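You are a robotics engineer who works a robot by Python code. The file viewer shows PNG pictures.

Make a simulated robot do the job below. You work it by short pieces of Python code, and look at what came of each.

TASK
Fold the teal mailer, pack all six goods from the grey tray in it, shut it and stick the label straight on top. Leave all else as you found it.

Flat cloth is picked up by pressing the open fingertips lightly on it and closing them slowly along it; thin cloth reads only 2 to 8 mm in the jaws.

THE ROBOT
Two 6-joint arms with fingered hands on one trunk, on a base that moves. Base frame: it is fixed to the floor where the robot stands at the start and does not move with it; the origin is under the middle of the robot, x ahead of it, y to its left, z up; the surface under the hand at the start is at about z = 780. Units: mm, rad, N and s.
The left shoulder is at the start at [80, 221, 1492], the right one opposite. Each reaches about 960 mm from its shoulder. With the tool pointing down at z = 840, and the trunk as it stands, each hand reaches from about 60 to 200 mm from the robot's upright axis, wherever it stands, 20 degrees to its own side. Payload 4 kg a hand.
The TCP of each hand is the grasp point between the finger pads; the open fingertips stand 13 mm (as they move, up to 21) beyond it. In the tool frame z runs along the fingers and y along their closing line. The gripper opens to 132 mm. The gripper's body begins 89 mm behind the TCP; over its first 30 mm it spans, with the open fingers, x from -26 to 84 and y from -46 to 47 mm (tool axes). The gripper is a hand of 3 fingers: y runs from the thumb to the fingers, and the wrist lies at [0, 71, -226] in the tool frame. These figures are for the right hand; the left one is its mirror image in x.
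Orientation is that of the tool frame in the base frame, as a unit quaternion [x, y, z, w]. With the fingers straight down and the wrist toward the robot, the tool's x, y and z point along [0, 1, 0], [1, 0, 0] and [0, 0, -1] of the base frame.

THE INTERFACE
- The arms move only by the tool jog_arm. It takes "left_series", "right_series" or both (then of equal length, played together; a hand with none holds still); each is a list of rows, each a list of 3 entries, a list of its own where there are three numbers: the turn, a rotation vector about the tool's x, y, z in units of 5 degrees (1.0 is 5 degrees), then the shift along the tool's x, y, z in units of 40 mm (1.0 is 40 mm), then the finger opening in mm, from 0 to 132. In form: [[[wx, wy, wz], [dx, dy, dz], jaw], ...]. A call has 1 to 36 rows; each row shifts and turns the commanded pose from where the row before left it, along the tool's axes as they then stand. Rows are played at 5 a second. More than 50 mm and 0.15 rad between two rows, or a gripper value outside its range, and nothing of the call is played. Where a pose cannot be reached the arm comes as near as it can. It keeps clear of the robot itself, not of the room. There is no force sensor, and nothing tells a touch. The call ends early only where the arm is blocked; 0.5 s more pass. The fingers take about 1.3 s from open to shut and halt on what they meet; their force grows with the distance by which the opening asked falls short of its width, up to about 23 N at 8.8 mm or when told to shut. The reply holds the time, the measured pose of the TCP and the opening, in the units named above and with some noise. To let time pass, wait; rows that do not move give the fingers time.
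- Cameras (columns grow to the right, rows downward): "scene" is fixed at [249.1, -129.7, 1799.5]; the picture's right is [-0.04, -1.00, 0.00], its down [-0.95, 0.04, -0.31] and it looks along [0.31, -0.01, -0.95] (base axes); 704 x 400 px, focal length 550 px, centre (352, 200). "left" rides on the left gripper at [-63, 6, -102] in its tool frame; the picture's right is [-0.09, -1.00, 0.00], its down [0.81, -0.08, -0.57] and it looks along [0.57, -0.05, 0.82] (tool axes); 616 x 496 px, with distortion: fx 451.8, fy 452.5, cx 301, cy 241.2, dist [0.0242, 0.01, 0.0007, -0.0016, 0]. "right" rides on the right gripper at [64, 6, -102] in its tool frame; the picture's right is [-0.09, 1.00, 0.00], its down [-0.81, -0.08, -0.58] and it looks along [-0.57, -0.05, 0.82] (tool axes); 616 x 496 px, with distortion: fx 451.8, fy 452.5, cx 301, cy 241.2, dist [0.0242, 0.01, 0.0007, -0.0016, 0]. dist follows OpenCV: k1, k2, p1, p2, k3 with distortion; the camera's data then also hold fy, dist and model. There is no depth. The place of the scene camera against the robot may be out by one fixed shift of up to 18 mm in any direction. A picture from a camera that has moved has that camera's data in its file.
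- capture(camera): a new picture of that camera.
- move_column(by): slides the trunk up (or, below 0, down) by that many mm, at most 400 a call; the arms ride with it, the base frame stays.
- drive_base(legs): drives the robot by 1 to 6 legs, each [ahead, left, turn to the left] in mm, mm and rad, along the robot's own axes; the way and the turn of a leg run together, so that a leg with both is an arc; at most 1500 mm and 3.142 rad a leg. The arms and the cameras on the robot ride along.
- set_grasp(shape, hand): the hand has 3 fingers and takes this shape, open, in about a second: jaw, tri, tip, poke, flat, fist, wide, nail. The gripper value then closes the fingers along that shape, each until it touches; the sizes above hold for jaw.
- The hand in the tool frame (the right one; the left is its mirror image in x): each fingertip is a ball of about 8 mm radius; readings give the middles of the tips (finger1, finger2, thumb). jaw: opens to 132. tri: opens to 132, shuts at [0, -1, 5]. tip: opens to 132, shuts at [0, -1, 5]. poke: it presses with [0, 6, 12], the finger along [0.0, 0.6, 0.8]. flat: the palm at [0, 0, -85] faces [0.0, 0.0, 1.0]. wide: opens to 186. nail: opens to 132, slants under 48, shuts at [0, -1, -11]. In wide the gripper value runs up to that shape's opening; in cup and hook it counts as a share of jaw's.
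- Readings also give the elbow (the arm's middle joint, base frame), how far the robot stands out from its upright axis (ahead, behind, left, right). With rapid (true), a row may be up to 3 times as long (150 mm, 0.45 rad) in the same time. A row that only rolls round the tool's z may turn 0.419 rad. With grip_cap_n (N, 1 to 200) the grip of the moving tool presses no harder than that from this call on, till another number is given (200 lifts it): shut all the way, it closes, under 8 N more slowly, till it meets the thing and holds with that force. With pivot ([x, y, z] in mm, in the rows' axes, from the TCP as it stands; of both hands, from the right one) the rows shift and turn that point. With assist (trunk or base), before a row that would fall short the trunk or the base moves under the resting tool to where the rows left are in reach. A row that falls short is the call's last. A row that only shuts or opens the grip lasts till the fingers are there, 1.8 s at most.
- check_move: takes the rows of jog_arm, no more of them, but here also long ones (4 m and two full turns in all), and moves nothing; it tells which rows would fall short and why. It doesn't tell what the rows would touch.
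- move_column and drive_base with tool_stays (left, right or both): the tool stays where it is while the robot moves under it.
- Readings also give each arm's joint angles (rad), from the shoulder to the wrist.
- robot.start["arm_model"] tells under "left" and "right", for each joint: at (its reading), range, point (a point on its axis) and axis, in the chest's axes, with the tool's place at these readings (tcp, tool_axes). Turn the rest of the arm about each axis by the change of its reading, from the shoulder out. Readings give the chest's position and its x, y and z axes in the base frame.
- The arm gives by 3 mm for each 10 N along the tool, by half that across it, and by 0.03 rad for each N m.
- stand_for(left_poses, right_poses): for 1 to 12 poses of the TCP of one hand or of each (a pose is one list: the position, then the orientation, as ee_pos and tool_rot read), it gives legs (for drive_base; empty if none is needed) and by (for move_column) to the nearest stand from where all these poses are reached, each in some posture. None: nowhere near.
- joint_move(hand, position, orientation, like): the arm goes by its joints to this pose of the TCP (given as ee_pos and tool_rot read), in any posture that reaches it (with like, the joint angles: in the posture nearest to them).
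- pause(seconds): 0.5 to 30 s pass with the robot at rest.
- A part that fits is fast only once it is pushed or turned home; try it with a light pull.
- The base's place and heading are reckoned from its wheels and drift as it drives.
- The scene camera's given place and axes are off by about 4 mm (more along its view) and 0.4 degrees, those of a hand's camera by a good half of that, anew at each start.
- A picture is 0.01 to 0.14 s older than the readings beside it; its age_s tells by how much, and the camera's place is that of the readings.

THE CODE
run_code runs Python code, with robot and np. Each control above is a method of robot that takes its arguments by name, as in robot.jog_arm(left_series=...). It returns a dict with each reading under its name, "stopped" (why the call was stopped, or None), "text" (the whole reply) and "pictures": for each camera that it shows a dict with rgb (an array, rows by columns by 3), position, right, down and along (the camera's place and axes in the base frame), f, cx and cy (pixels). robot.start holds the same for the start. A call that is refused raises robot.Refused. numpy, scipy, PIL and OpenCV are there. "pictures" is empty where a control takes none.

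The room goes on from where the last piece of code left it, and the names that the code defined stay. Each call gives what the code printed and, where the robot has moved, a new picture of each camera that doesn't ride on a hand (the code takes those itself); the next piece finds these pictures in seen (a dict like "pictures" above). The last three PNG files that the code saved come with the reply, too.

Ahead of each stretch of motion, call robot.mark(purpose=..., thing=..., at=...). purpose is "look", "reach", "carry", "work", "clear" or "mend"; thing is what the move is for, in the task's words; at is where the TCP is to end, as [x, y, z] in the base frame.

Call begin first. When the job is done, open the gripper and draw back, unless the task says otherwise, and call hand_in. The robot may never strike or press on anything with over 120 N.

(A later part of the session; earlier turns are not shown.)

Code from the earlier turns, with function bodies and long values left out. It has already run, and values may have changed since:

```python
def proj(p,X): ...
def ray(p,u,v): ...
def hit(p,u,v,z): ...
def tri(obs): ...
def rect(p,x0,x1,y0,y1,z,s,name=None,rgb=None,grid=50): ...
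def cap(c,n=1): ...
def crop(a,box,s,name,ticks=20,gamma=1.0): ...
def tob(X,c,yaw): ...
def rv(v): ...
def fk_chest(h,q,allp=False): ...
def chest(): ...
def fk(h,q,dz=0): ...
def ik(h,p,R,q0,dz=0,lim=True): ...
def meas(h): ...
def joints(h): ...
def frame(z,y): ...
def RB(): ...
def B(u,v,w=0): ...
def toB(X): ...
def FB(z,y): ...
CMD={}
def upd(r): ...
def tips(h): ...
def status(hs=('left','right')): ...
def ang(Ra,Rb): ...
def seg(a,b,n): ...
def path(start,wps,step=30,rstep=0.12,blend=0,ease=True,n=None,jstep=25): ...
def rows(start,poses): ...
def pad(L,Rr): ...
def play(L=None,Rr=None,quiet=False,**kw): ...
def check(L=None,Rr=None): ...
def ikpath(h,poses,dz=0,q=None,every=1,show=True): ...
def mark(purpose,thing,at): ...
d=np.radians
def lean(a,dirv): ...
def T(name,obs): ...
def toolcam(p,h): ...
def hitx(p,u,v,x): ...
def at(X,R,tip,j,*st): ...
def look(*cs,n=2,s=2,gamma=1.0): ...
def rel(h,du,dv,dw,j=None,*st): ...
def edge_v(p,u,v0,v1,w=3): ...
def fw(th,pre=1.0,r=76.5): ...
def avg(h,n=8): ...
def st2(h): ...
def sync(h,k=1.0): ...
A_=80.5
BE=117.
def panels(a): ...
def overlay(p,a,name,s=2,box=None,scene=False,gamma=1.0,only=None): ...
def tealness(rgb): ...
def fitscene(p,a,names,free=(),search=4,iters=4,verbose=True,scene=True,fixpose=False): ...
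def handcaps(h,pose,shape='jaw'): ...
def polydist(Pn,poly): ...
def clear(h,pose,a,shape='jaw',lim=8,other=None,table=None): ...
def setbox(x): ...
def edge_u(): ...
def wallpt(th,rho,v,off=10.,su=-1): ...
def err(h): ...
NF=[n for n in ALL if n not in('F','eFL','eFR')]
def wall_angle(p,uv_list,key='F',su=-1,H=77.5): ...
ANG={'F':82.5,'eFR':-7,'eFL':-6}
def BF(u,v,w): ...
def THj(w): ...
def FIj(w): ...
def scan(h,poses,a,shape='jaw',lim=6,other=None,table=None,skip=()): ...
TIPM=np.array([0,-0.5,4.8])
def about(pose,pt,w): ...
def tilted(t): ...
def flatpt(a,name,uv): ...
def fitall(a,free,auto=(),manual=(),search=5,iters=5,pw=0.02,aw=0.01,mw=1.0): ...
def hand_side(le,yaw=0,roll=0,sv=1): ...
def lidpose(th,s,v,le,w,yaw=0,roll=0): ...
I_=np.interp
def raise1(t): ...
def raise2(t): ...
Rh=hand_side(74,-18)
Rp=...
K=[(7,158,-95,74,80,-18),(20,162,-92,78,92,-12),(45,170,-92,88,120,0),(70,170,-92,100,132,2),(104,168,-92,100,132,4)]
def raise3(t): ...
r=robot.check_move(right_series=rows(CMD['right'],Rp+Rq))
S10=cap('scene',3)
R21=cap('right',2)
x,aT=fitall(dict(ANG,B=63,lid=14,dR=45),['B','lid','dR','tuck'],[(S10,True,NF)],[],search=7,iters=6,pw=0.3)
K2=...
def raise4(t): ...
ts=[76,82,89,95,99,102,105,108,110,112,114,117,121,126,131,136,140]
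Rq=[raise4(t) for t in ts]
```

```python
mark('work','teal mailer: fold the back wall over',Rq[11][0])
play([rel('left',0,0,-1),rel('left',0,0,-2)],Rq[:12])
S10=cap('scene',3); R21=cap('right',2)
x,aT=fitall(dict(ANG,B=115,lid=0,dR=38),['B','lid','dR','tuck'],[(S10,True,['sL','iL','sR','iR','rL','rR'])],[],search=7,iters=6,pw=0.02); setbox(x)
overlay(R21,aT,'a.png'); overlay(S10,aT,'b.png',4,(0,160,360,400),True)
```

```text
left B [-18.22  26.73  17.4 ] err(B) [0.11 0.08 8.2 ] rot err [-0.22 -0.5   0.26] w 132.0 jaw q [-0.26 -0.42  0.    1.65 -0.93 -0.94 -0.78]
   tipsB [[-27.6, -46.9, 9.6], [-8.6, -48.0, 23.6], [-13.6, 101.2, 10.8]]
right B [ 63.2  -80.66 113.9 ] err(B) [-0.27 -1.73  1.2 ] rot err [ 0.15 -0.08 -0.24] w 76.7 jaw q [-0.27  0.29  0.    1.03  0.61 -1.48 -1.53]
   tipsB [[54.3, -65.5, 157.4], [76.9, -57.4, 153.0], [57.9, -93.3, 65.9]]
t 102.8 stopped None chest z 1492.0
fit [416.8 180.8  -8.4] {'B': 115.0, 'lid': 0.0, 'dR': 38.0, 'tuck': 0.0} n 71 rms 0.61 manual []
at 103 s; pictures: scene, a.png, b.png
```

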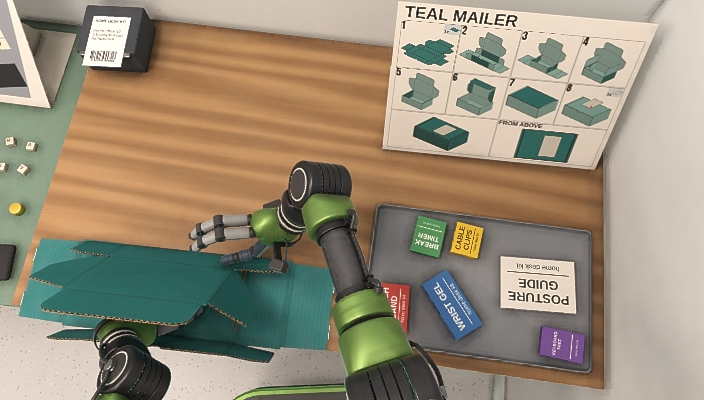

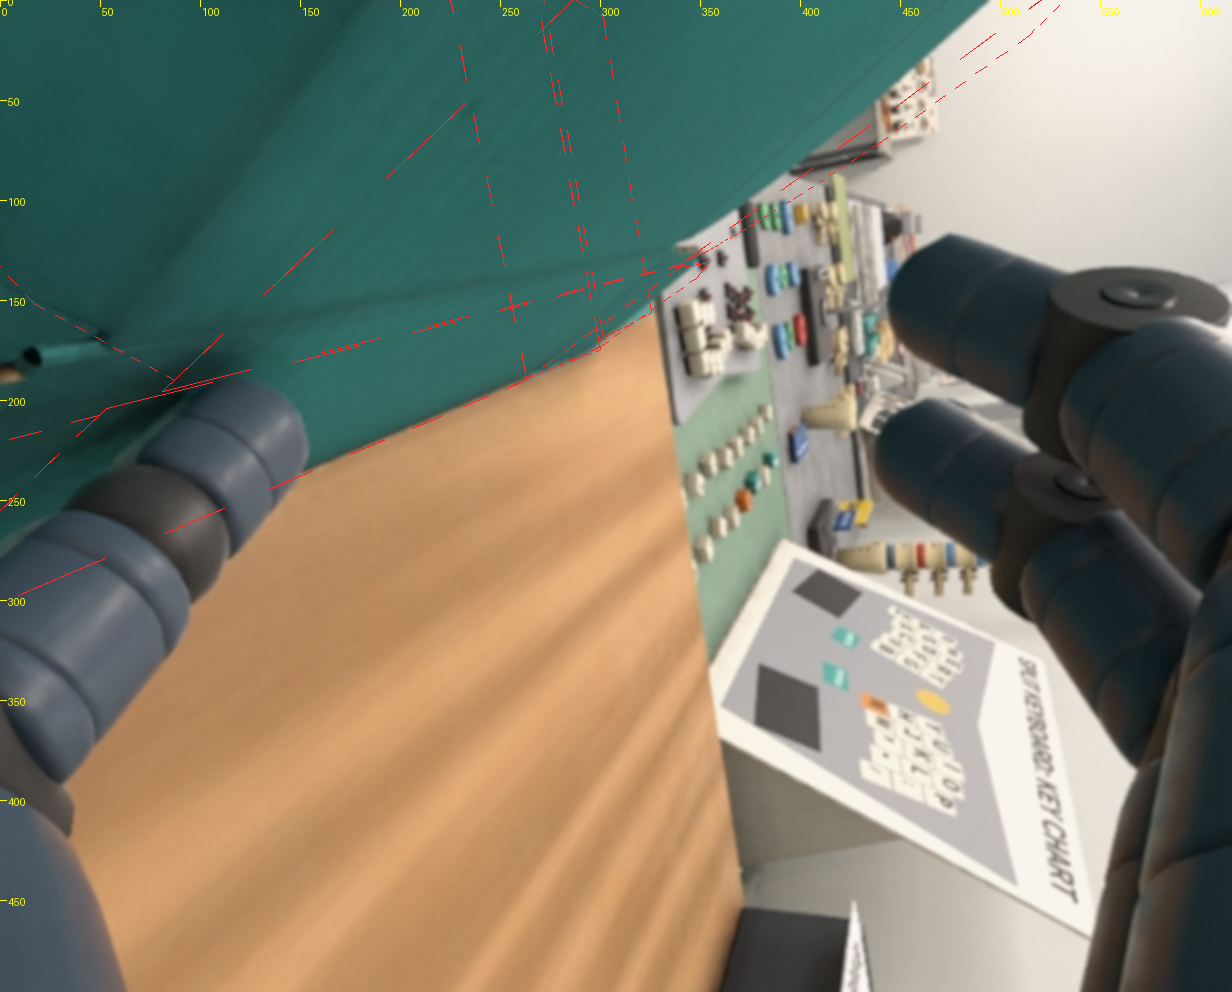

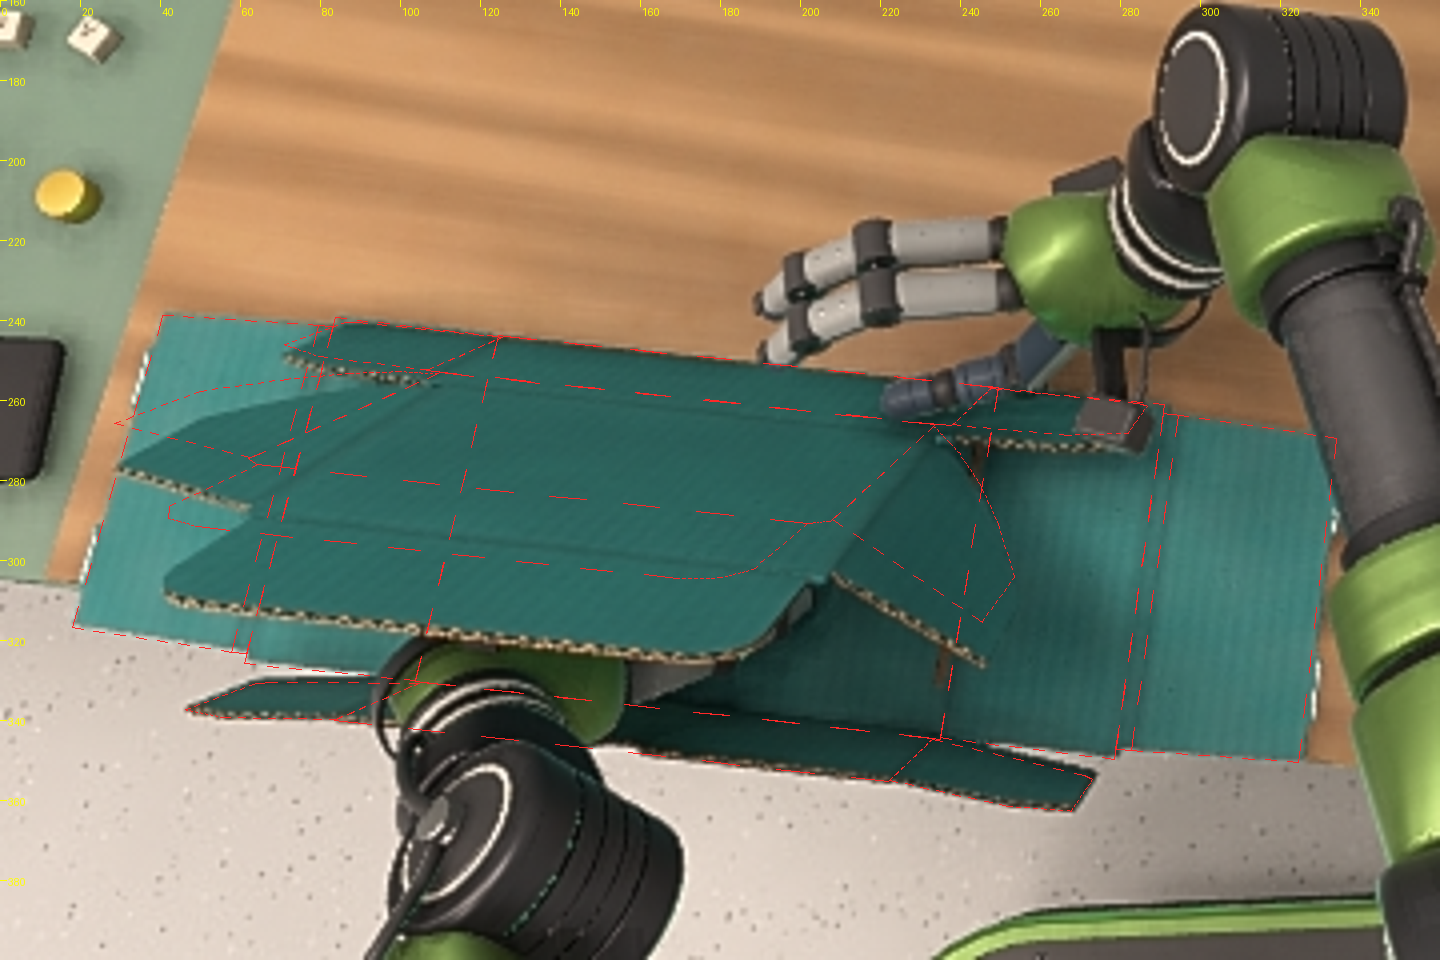

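```python
Rq=[raise4(t) for t in (121,127,133,138,142)]
mark('work','teal mailer: over-fold the back wall',Rq[-1][0])
play(None,Rq); status(['left'])
S10=cap('scene',3); R21=cap('right',2)
x,aT=fitall(dict(ANG,B=140,lid=-10,dR=38),[],[(S10,True,['iL','iR'])],[],search=7,iters=6,pw=0.02)
overlay(R21,aT,'a.png',only=['B','eBR','eBL','lid']); overlay(S10,aT,'b.png',4,(0,160,360,400),True)
```

```text
right B [ 39.64 -75.47  87.3 ] err(B) [ 1.68 -1.5   2.92] rot err [ 0.26 -0.27 -0.34] w 56.8 jaw q [-0.37  0.24  0.    1.14  0.41 -1.49 -1.39]
   tipsB [[27.1, -56.3, 120.0], [49.5, -48.6, 116.6], [37.9, -90.4, 55.4]]
t 104.5 stopped None chest z 1492.1
left B [-17.77  25.93  17.5 ] err(B) [-0.09  0.05  8.3 ] rot err [-0.16 -0.39  0.04] w 132.1 jaw q [-0.26 -0.42  0.    1.65 -0.93 -0.94 -0.78]
   tipsB [[-27.0, -48.7, 8.7], [-8.2, -48.8, 23.6], [-13.0, 100.4, 10.9]]
t 104.5 stopped None chest z 1492.1
fit [414.6 181.6  -9. ] {} n 33 rms 0.38 manual []
at 104 s; pictures: scene, a.png, b.png
```

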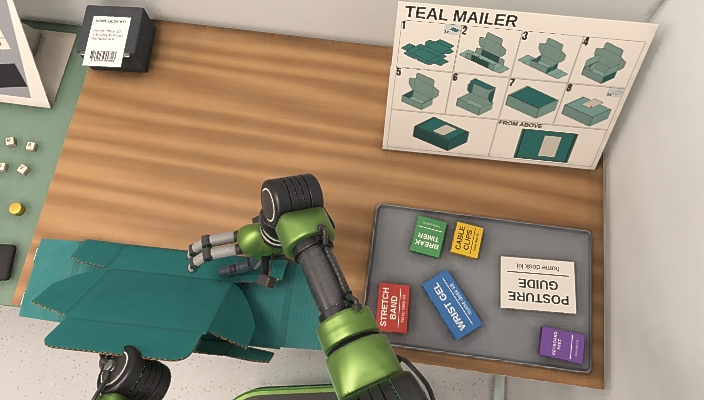

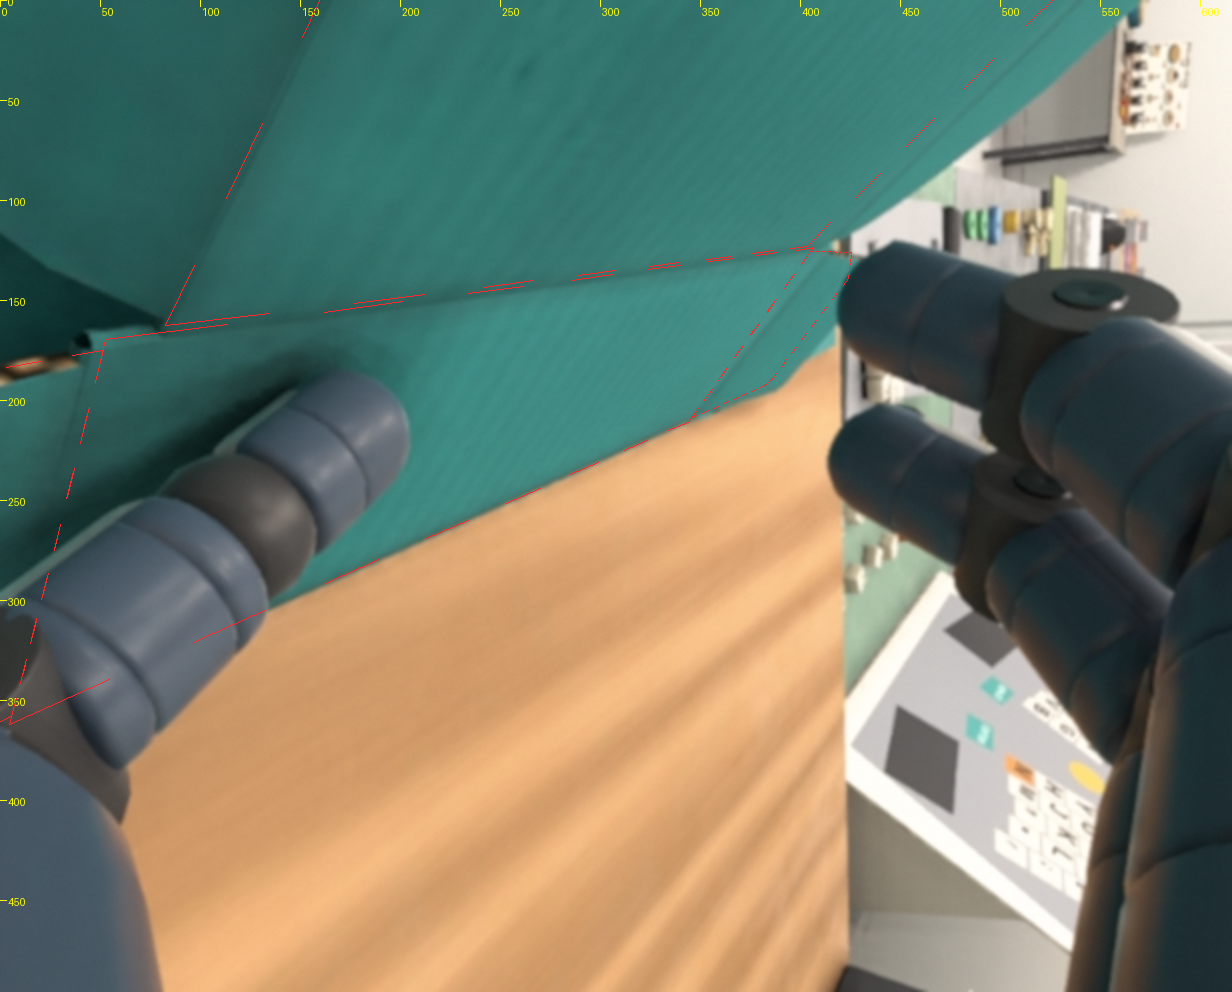

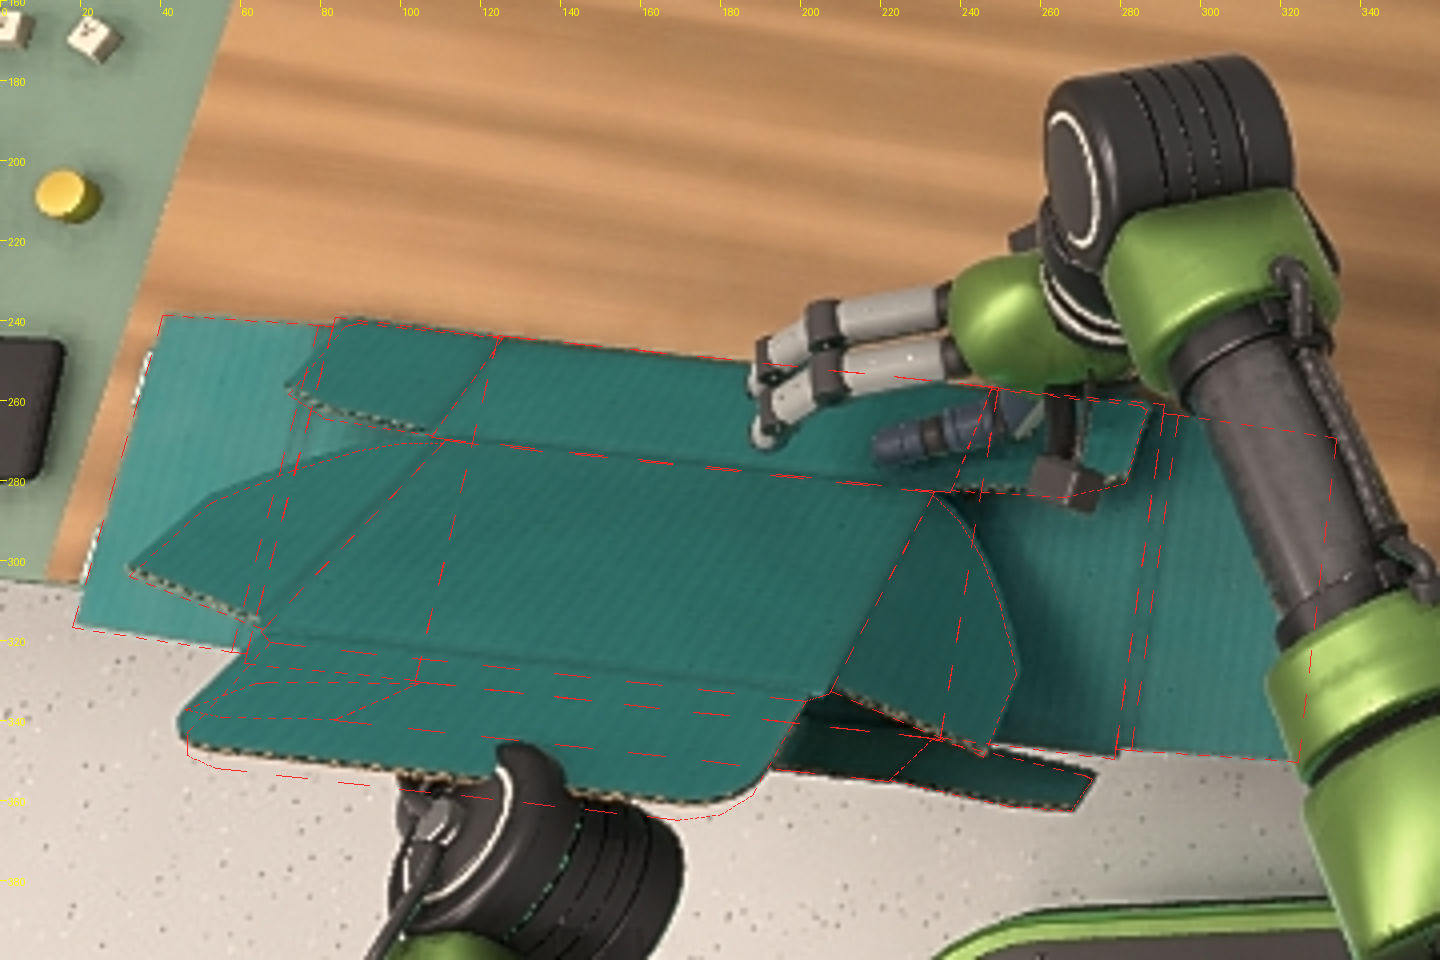

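```python
setbox(x)
def raise5(t): return lidpose(t,63,-90,62,60,24,12)
mark('work','teal mailer: set the back crease',raise5(146)[0])
play(None,[raise5(144),raise5(147)])
upd(robot.pause(seconds=10)); print(err('right'))
S10=cap('scene',3); x,aT=fitall(dict(ANG,B=143,lid=-10,dR=38),[],[(S10,True,['iL','iR'])],[],search=7,iters=6,pw=0.02); setbox(x)
def back(t): return lidpose(t,63,I_(t,[70,100],[-105,-90]),62,I_(t,[80,125],[0,60]),24,12)
Rq=[back(t) for t in (142,135,127,119,111,103,96,90,85,80,75,70,66)]
ikpath('right',Rq)
for t in (103,90,80,66): print(t,clear('right',back(t),dict(ANG,B=max(t,80),lid=-3,dR=38),lim=5))
mark('clear','teal mailer: let the back wall spring back',Rq[-1][0])
play(None,Rq)
S10=cap('scene',3); R21=cap('right',2)
x,aT=fitall(dict(ANG,B=80,lid=-3,dR=38),['B','lid','dR','tuck','dL'],[(S10,True,NF)],[],search=7,iters=6,pw=0.02)
overlay(R21,aT,'a.png',only=['B','eBR','eBL','lid','dR']); overlay(S10,aT,'b.png',4,(0,120,360,400),True)
```

```text
right B [ 41.09 -75.83  85.6 ] err(B) [ 6.24 -1.86  5.81] rot err [ 0.2  -1.11 -0.19] w 58.0 jaw q [-0.38  0.22  0.    1.16  0.4  -1.47 -1.38]
   tipsB [[28.0, -56.6, 118.1], [50.5, -48.9, 115.0], [40.4, -91.8, 52.6]]
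t 105.5 stopped None chest z 1492.1
[4.3  0.77 9.31]
fit [414.2 181.7  -9.1] {} n 33 rms 0.4 manual []
right ik err max 0.0 at 11 min [-0.38  0.25  0.    0.66  0.4  -1.49 -1.58] max [-0.25  0.5   0.    1.11  0.41 -1.33 -1.39] end [-0.25  0.5   0.    0.66  0.4  -1.33 -1.58]
103 [(-2.2, 'f1d', 'lid'), (-0.0, 'thd', 'B')]
90 [(-9.2, 'f1d', 'lid'), (-8.0, 'f1m', 'lid'), (-0.0, 'thd', 'B'), (0.3, 'f1p', 'dR'), (0.3, 'f1p', 'lid'), (1.1, 'f1m', 'dR')]
80 [(-10.6, 'f1m', 'dR'), (-10.6, 'f1m', 'lid'), (-6.4, 'f1d', 'lid'), (-5.6, 'f1p', 'dR'), (-5.1, 'f1d', 'B'), (-3.6, 'f1p', 'lid')]
66 [(1.2, 'f1m', 'lid'), (1.6, 'f1d', 'B'), (2.0, 'f1d', 'lid'), (2.1, 'f1m', 'dR'), (3.8, 'f1d', 'dR')]
right B [ 117.57 -105.88   66.6 ] err(B) [ 0.66 -1.79  1.93] rot err [ 0.14 -0.13  0.03] w 8.2 jaw q [-0.24  0.46  0.    0.74  0.4  -1.37 -1.57]
   tipsB [[105.2, -102.4, 73.6], [126.6, -94.8, 68.4], [116.4, -111.0, 51.6]]
t 118.7 stopped None chest z 1492.9
fit [416.8 180.4  -8.3] {'B': 72.6, 'lid': 11.1, 'dR': 39.6, 'tuck': -2.4, 'dL': 6.2} n 187 rms 0.98 manual []
at 119 s; pictures: scene, a.png, b.png
```

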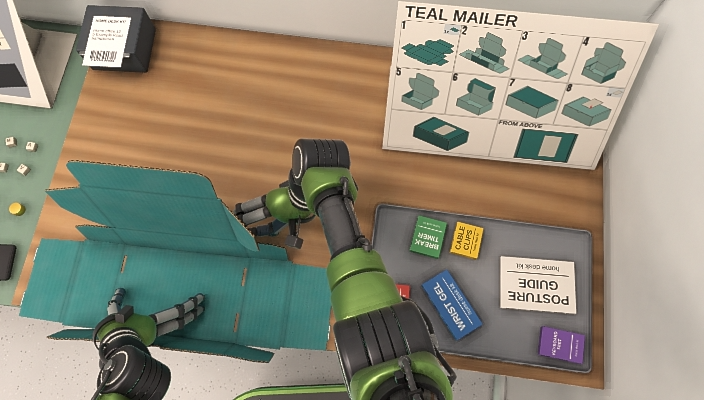

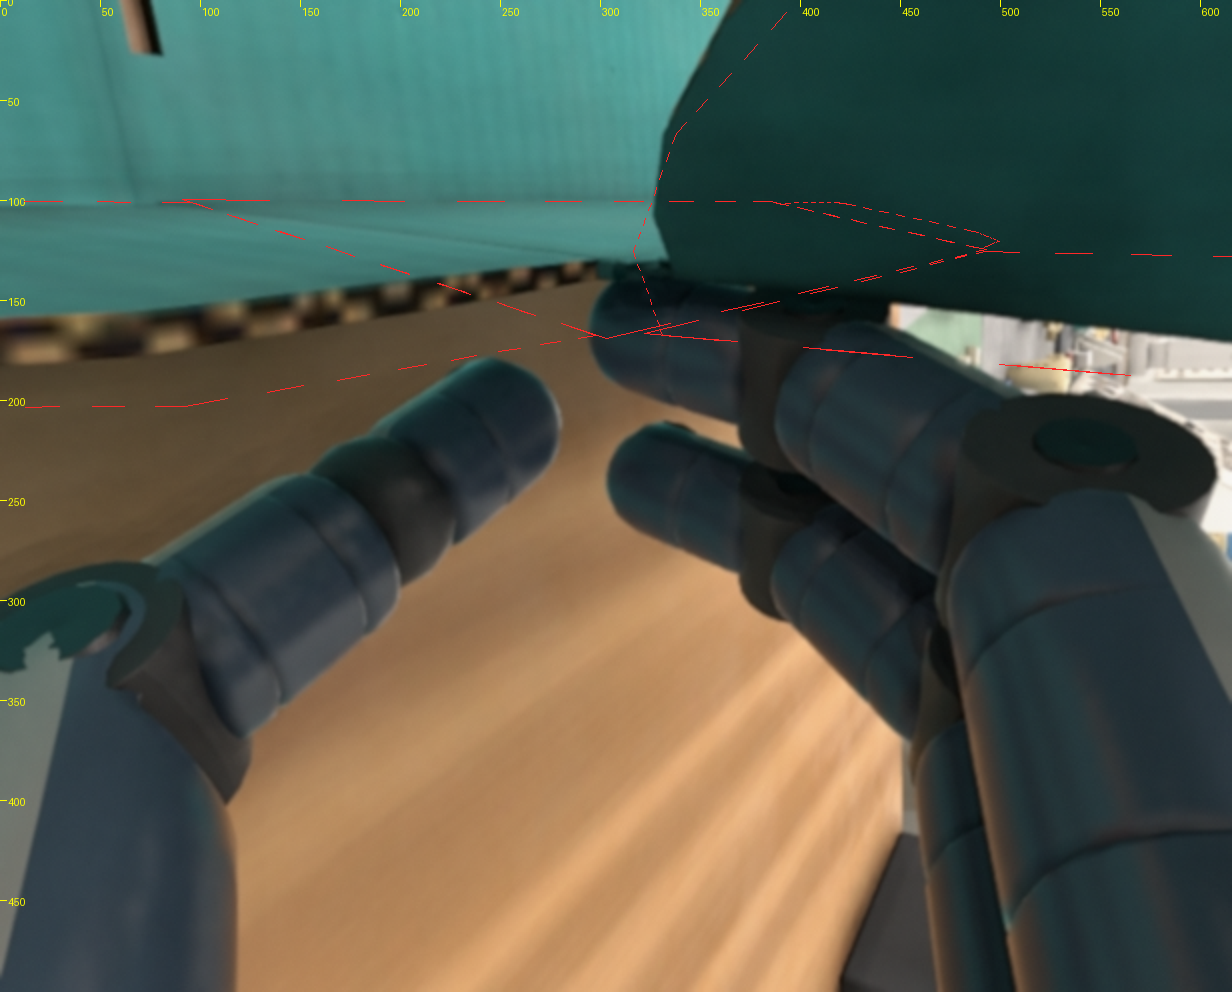

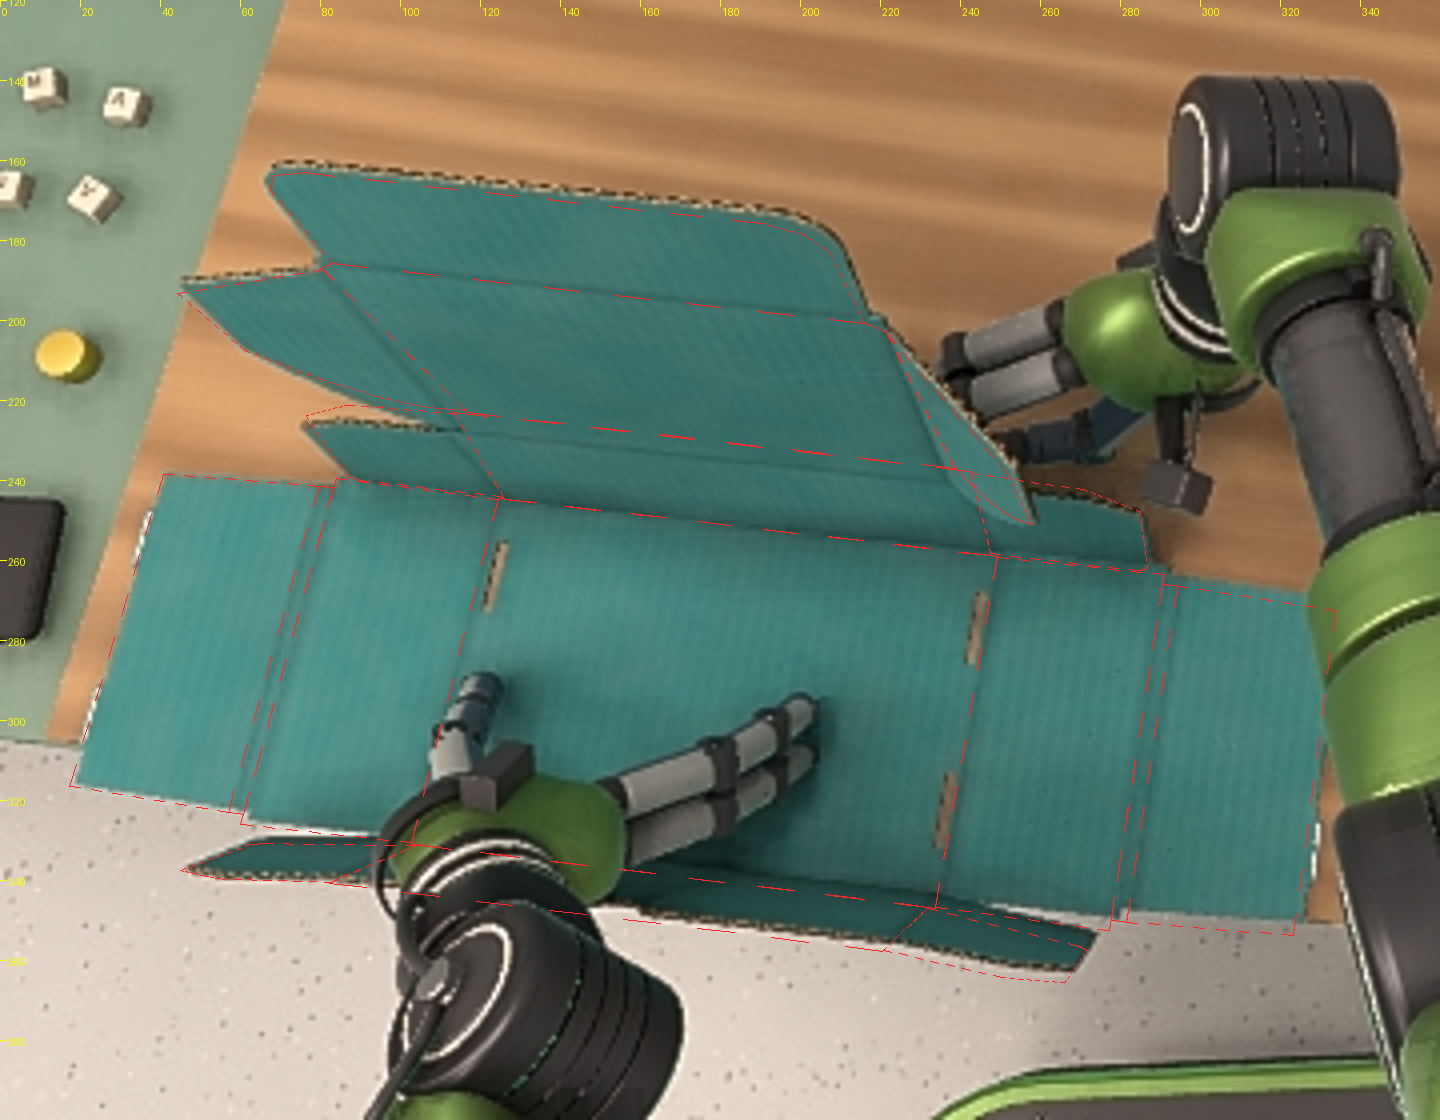

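```python
setbox([416.8,180.4,-8.3]); ANG.update(B=76,lid=2,dR=39,F=73.5)
def earframe(su,sv,wall,phi):
    """root point (box axes), unit vectors: s up the wall, e along the ear, n out of its outer face"""
    t=d(wall); s=np.array([su*np.cos(t),0,np.sin(t)]); nw=np.array([su*np.sin(t),0,-np.cos(t)]); e0=np.array([0,sv,0.])
    p=d(phi); e=e0*np.cos(p)-nw*np.sin(p); n=nw*np.cos(p)+e0*np.sin(p)
    return np.array([su*A_,sv*BE,1.5]),s,e,n
def mind(h,pose,poly,shape='jaw'):
    return min(polydist(np.linspace(A,Bb,9),poly).min()-r-1 for n,A,Bb,r in handcaps(h,pose,shape))
def earpose(h,su,sv,a,phi,R,ec=54,sc=30,gap=0,w=0,tip=TIPM):
    key='e'+('F' if su<0 else 'B')+('L' if sv>0 else 'R'); wall=a['F' if su<0 else 'B']
    o,s,e,n=earframe(su,sv,wall,phi); poly=panels(dict(a,**{key:phi}))[key]
    off=70.
    for i in range(12):
        ps=at(B(*(o+s*sc+e*ec+n*off)),R,tip,w); dd=mind(h,ps,poly)-gap
        if abs(dd)<0.15: break
        off-=dd
    return ps
def Rear(phi): return hand_side(I_(phi,[0,90,165],[52,50,48]),I_(phi,[0,60,110,165],[14,5,-8,-22]),0)
for phi in (0,30,60,90,120,145,165):
    ps=earpose('right',1,-1,ANG,phi,Rear(phi),sc=I_(phi,[0,90],[30,22]))
    print(phi,toB(ps[0]),[c for c in clear('right',ps,dict(ANG,eBR=phi),lim=10,other=('left',CMD['left']),table=-60) if c[2]!='eBR'][:5])
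ps0=earpose('right',1,-1,dict(ANG,B=66),-8,Rear(0),gap=4)
Rp=path(CMD['right'],[rel('right',10,-25,-3,0,14),ps0+[18]],blend=0.5)
ikpath('right',Rp); scan('right',Rp,dict(ANG,B=74),table=-60)
mark('reach','teal mailer: right back ear',ps0[0])
play(None,Rp)
S10=cap('scene',3); R21=cap('right',2)
x,aT=fitall(ANG,['B','lid','dR','tuck','dL','eBL','eBR'],[(S10,True,NF)],[],search=5,iters=6,pw=1)
overlay(R21,aT,'a.png',only=['B','eBR','eBL','lid','dR','base']); overlay(S10,aT,'b.png',4,(0,120,360,400),True)
```

```text
0 [ 118.73 -174.37   26.44] [(7.6, 'thd', 'table'), (8.7, 'thm', 'table')]
30 [  84.63 -180.93   32.17] []
60 [  51.95 -166.23   37.54] []
90 [  33.26 -135.85   39.38] []
120 [  31.24 -108.6    39.82] []
145 [ 39.17 -87.19  37.8 ] []
165 [ 51.77 -73.16  34.62] []
right ik err max 0.0 at 1 min [-0.24  0.4   0.    0.65  0.23 -1.34 -1.63] max [-0.18  0.5   0.    0.74  0.4  -1.14 -1.59] end [-0.18  0.4   0.    0.74  0.23 -1.14 -1.59]
right near: [(-8.0, 0, 'f1m', 'dR'), (-8.0, 0, 'f1m', 'lid'), (-7.5, 0, 'f1d', 'B'), (-7.5, 0, 'f1d', 'lid'), (-7.5, 6, 'thd', 'table'), (-7.3, 0, 'f1d', 'dR'), (-6.4, 6, 'thm', 'table'), (-5.0, 6, 'thp', 'table'), (-2.5, 1, 'f1d', 'eBR')]
right B [ 142.26 -168.12   15.  ] err(B) [ 1.84 -0.44  3.62] rot err [-0.28 -0.42 -0.26] w 0.1 jaw q [-0.17  0.37  0.    0.81  0.22 -1.17 -1.58]
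   tipsB [[130.2, -168.0, 12.1], [153.0, -162.3, 13.5], [142.1, -167.8, 13.3]]
t 120.9 stopped None chest z 1492.1
fit [416.6 179.4  -8.5] {'B': 79.4, 'lid': 0.5, 'dR': 39.9, 'tuck': -0.4, 'dL': 1.3, 'eBL': 0.1, 'eBR': 0.1} n 208 rms 0.76 manual []
at 121 s; pictures: scene, a.png, b.png
```

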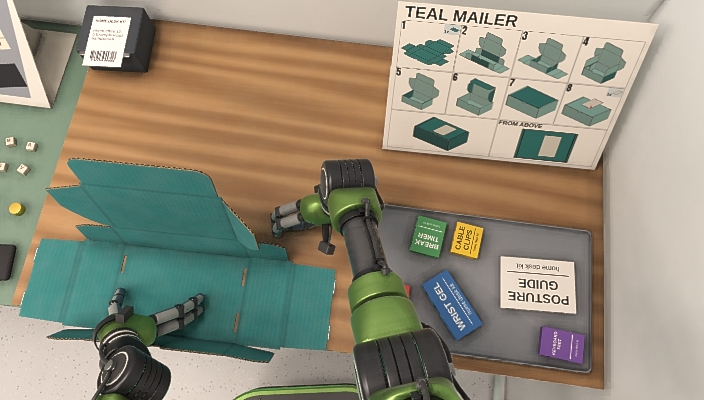

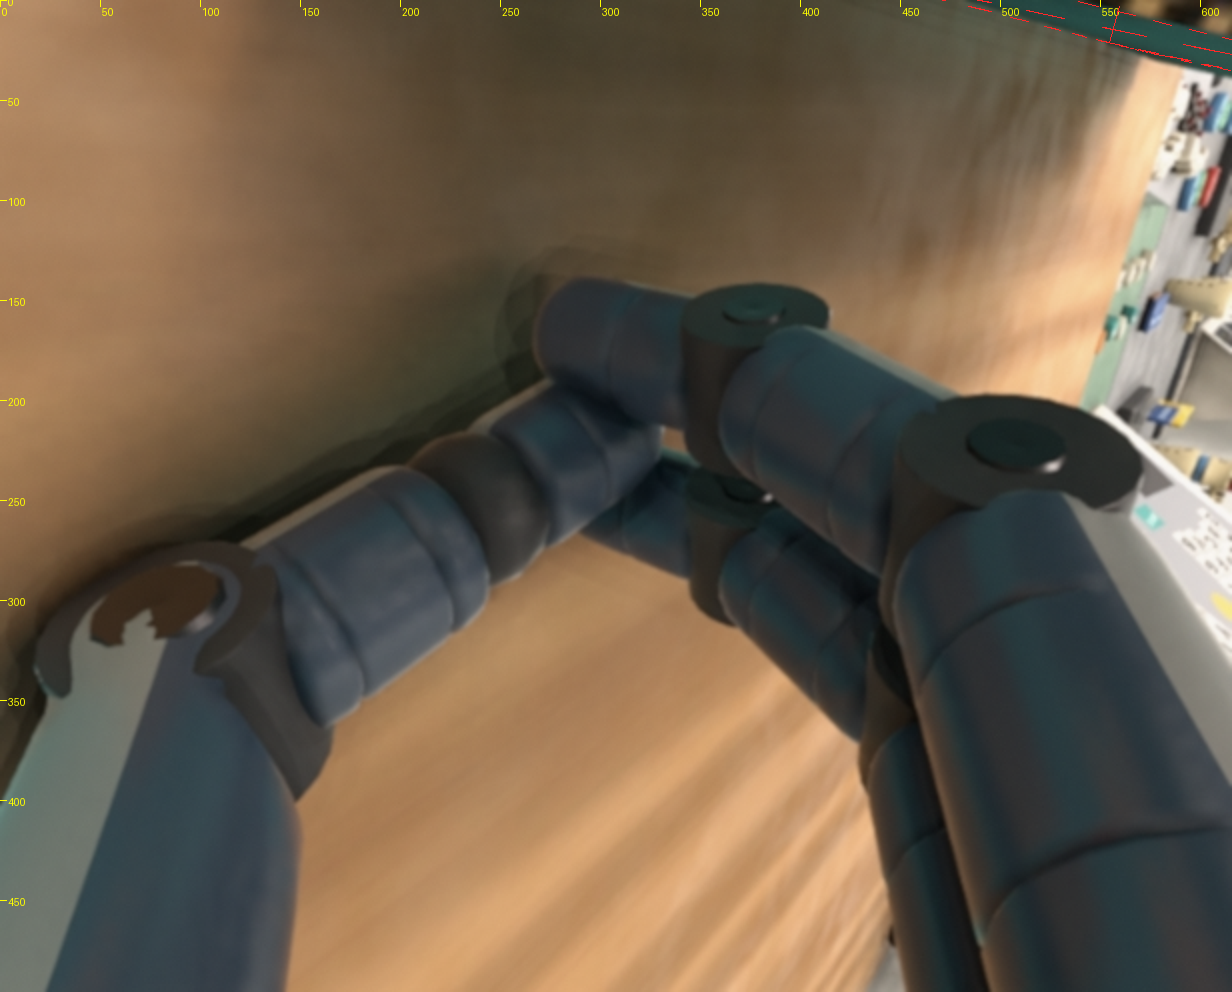

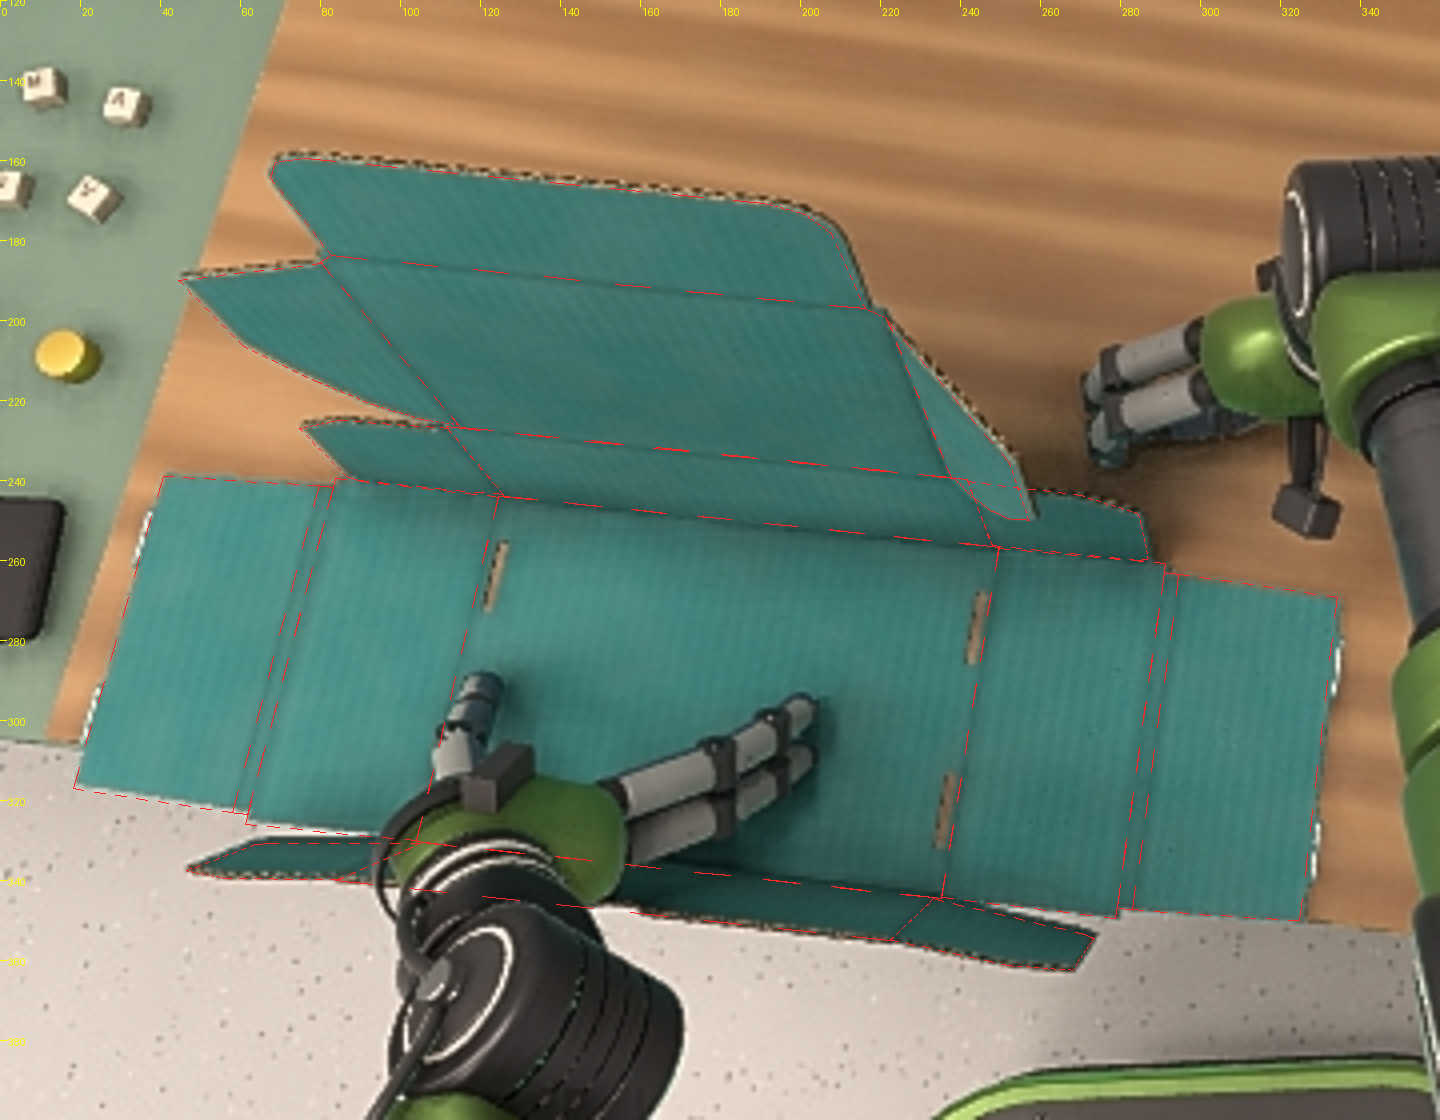

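```python
setbox(x); ANG.update(B=79.4,lid=0.5,dR=40)
def scan(h,poses,a,shape='jaw',lim=6,other=None,table=None,skip=(),show=True):
    worst={}
    for i,ps in enumerate(poses):
        aa=a[i] if isinstance(a,list) else a
        o=None
        if other: o=(other[0],other[1][min(i,len(other[1])-1)])+tuple(other[2:])
        for dd,n,k in clear(h,ps,aa,shape,lim,o,table,skip):
            if (n,k) not in worst or dd<worst[(n,k)][0]: worst[(n,k)]=(dd,i)
    L=sorted([(v[0],v[1],*k) for k,v in worst.items()])
    if show: print(h,'near:',L[:8])
    return L[0][0] if L else 99
def clear(h,pose,a,shape='jaw',lim=8,other=None,table=None,skip=()):
    out=[]; PP=panels(a); C=handcaps(h,pose,shape); C2=handcaps(*other) if other else []
    for n,A,Bb,r in C:
        Pn=np.linspace(A,Bb,9)
        for k,poly in PP.items():
            if k in skip: continue
            dd=polydist(Pn,poly).min()-r-1
            if dd<lim: out.append((round(float(dd),1),n,k))
        if table is not None:
            dd=np.sqrt(np.maximum(table-Pn[:,0],0)**2+np.maximum(Pn[:,2],0)**2).min()-r
            if dd<lim: out.append((round(float(dd),1),n,'table'))
        for n2,A2,B2,r2 in C2:
            dd=np.linalg.norm(Pn[:,None]-np.linspace(A2,B2,9)[None],axis=2).min()-r-r2
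            if dd<lim+20: out.append((round(float(dd),1),n,'O'+n2))
    return sorted(out)[:8]
def reach(L=None,Rr=None):
    L,Rr,n=pad(L,Rr); k=int(np.ceil(n/36)); sel=list(range(n-1,-1,-k))[::-1]; a={}
    if L: a['left_series']=rows(CMD['left'],[L[i] for i in sel])
    if Rr: a['right_series']=rows(CMD['right'],[Rr[i] for i in sel])
    t=robot.check_move(**a)['text']; ok='every row is in reach' in t
    if not ok: print(t.split('\n')[0])
    return ok
def earpose(h,su,sv,a,phi,R,ec=54,zc=35,gap=0,w=6,tip=TIPM):
    key='e'+('F' if su<0 else 'B')+('L' if sv>0 else 'R'); wall=a['F' if su<0 else 'B']
    o,s,e,n=earframe(su,sv,wall,phi); poly=panels(dict(a,**{key:phi}))[key]; off=70.
    for i in range(14):
        q=o+e*ec+n*off; q=q+s*(zc-q[2])/s[2]
        ps=at(B(*q),R,tip,w); dd=mind(h,ps,poly)-gap
        if abs(dd)<0.15: break
        off-=dd
    return ps
phis=[-6,2,12,25,40,55,70,85,100,115,130,143,154,162,166]
E=[earpose('right',1,-1,ANG,p,Rear(p)) for p in phis]
Rp=path(CMD['right'],[rel('right',-2,0,20,12,10),E[0]+[10]],blend=0.4)
m=scan('right',E,[dict(ANG,eBR=p) for p in phis],lim=8,other=('left',[CMD['left']]),table=-60,skip=('eBR',))
ikpath('right',Rp+E)
print([round(np.linalg.norm(E[i+1][0]-E[i][0]),1) for i in range(len(E)-1)])
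assert m>3 and reach(None,Rp+E)
mark('work','teal mailer: fold the right back ear in',E[-1][0])
play(None,Rp+E[1:9])
S10=cap('scene',3); R21=cap('right',2)
aT=dict(ANG,eBR=100)
overlay(R21,aT,'a.png',only=['B','eBR','lid','dR','base']); overlay(S10,aT,'b.png',4,(0,120,360,400),True)
```

```text
right near: []
right ik err max 0.0 at 12 min [-0.6  -0.04  0.    0.77  0.06 -1.33 -1.59] max [-0.17  0.39  0.    1.43  0.23 -1.16 -0.46] end [-0.6   0.05  0.    1.34  0.06 -1.27 -0.46]
[np.float64(8.5), np.float64(11.1), np.float64(14.9), np.float64(17.9), np.float64(18.2), np.float64(18.4), np.float64(17.5), np.float64(15.7), np.float64(13.4), np.float64(13.9), np.float64(12.4), np.float64(10.8), np.float64(8.0), np.float64(4.1)]
right B [  32.45 -136.62   42.8 ] err(B) [ 3.19 -8.43  4.32] rot err [ 0.11 -0.57 -0.21] w 5.3 jaw q [-0.41 -0.06  0.    1.47  0.13 -1.29 -0.94]
   tipsB [[21.8, -131.4, 44.4], [45.3, -126.6, 48.0], [32.1, -141.9, 30.5]]
t 124.1 stopped None chest z 1491.6
at 124 s; pictures: scene, a.png, b.png
```

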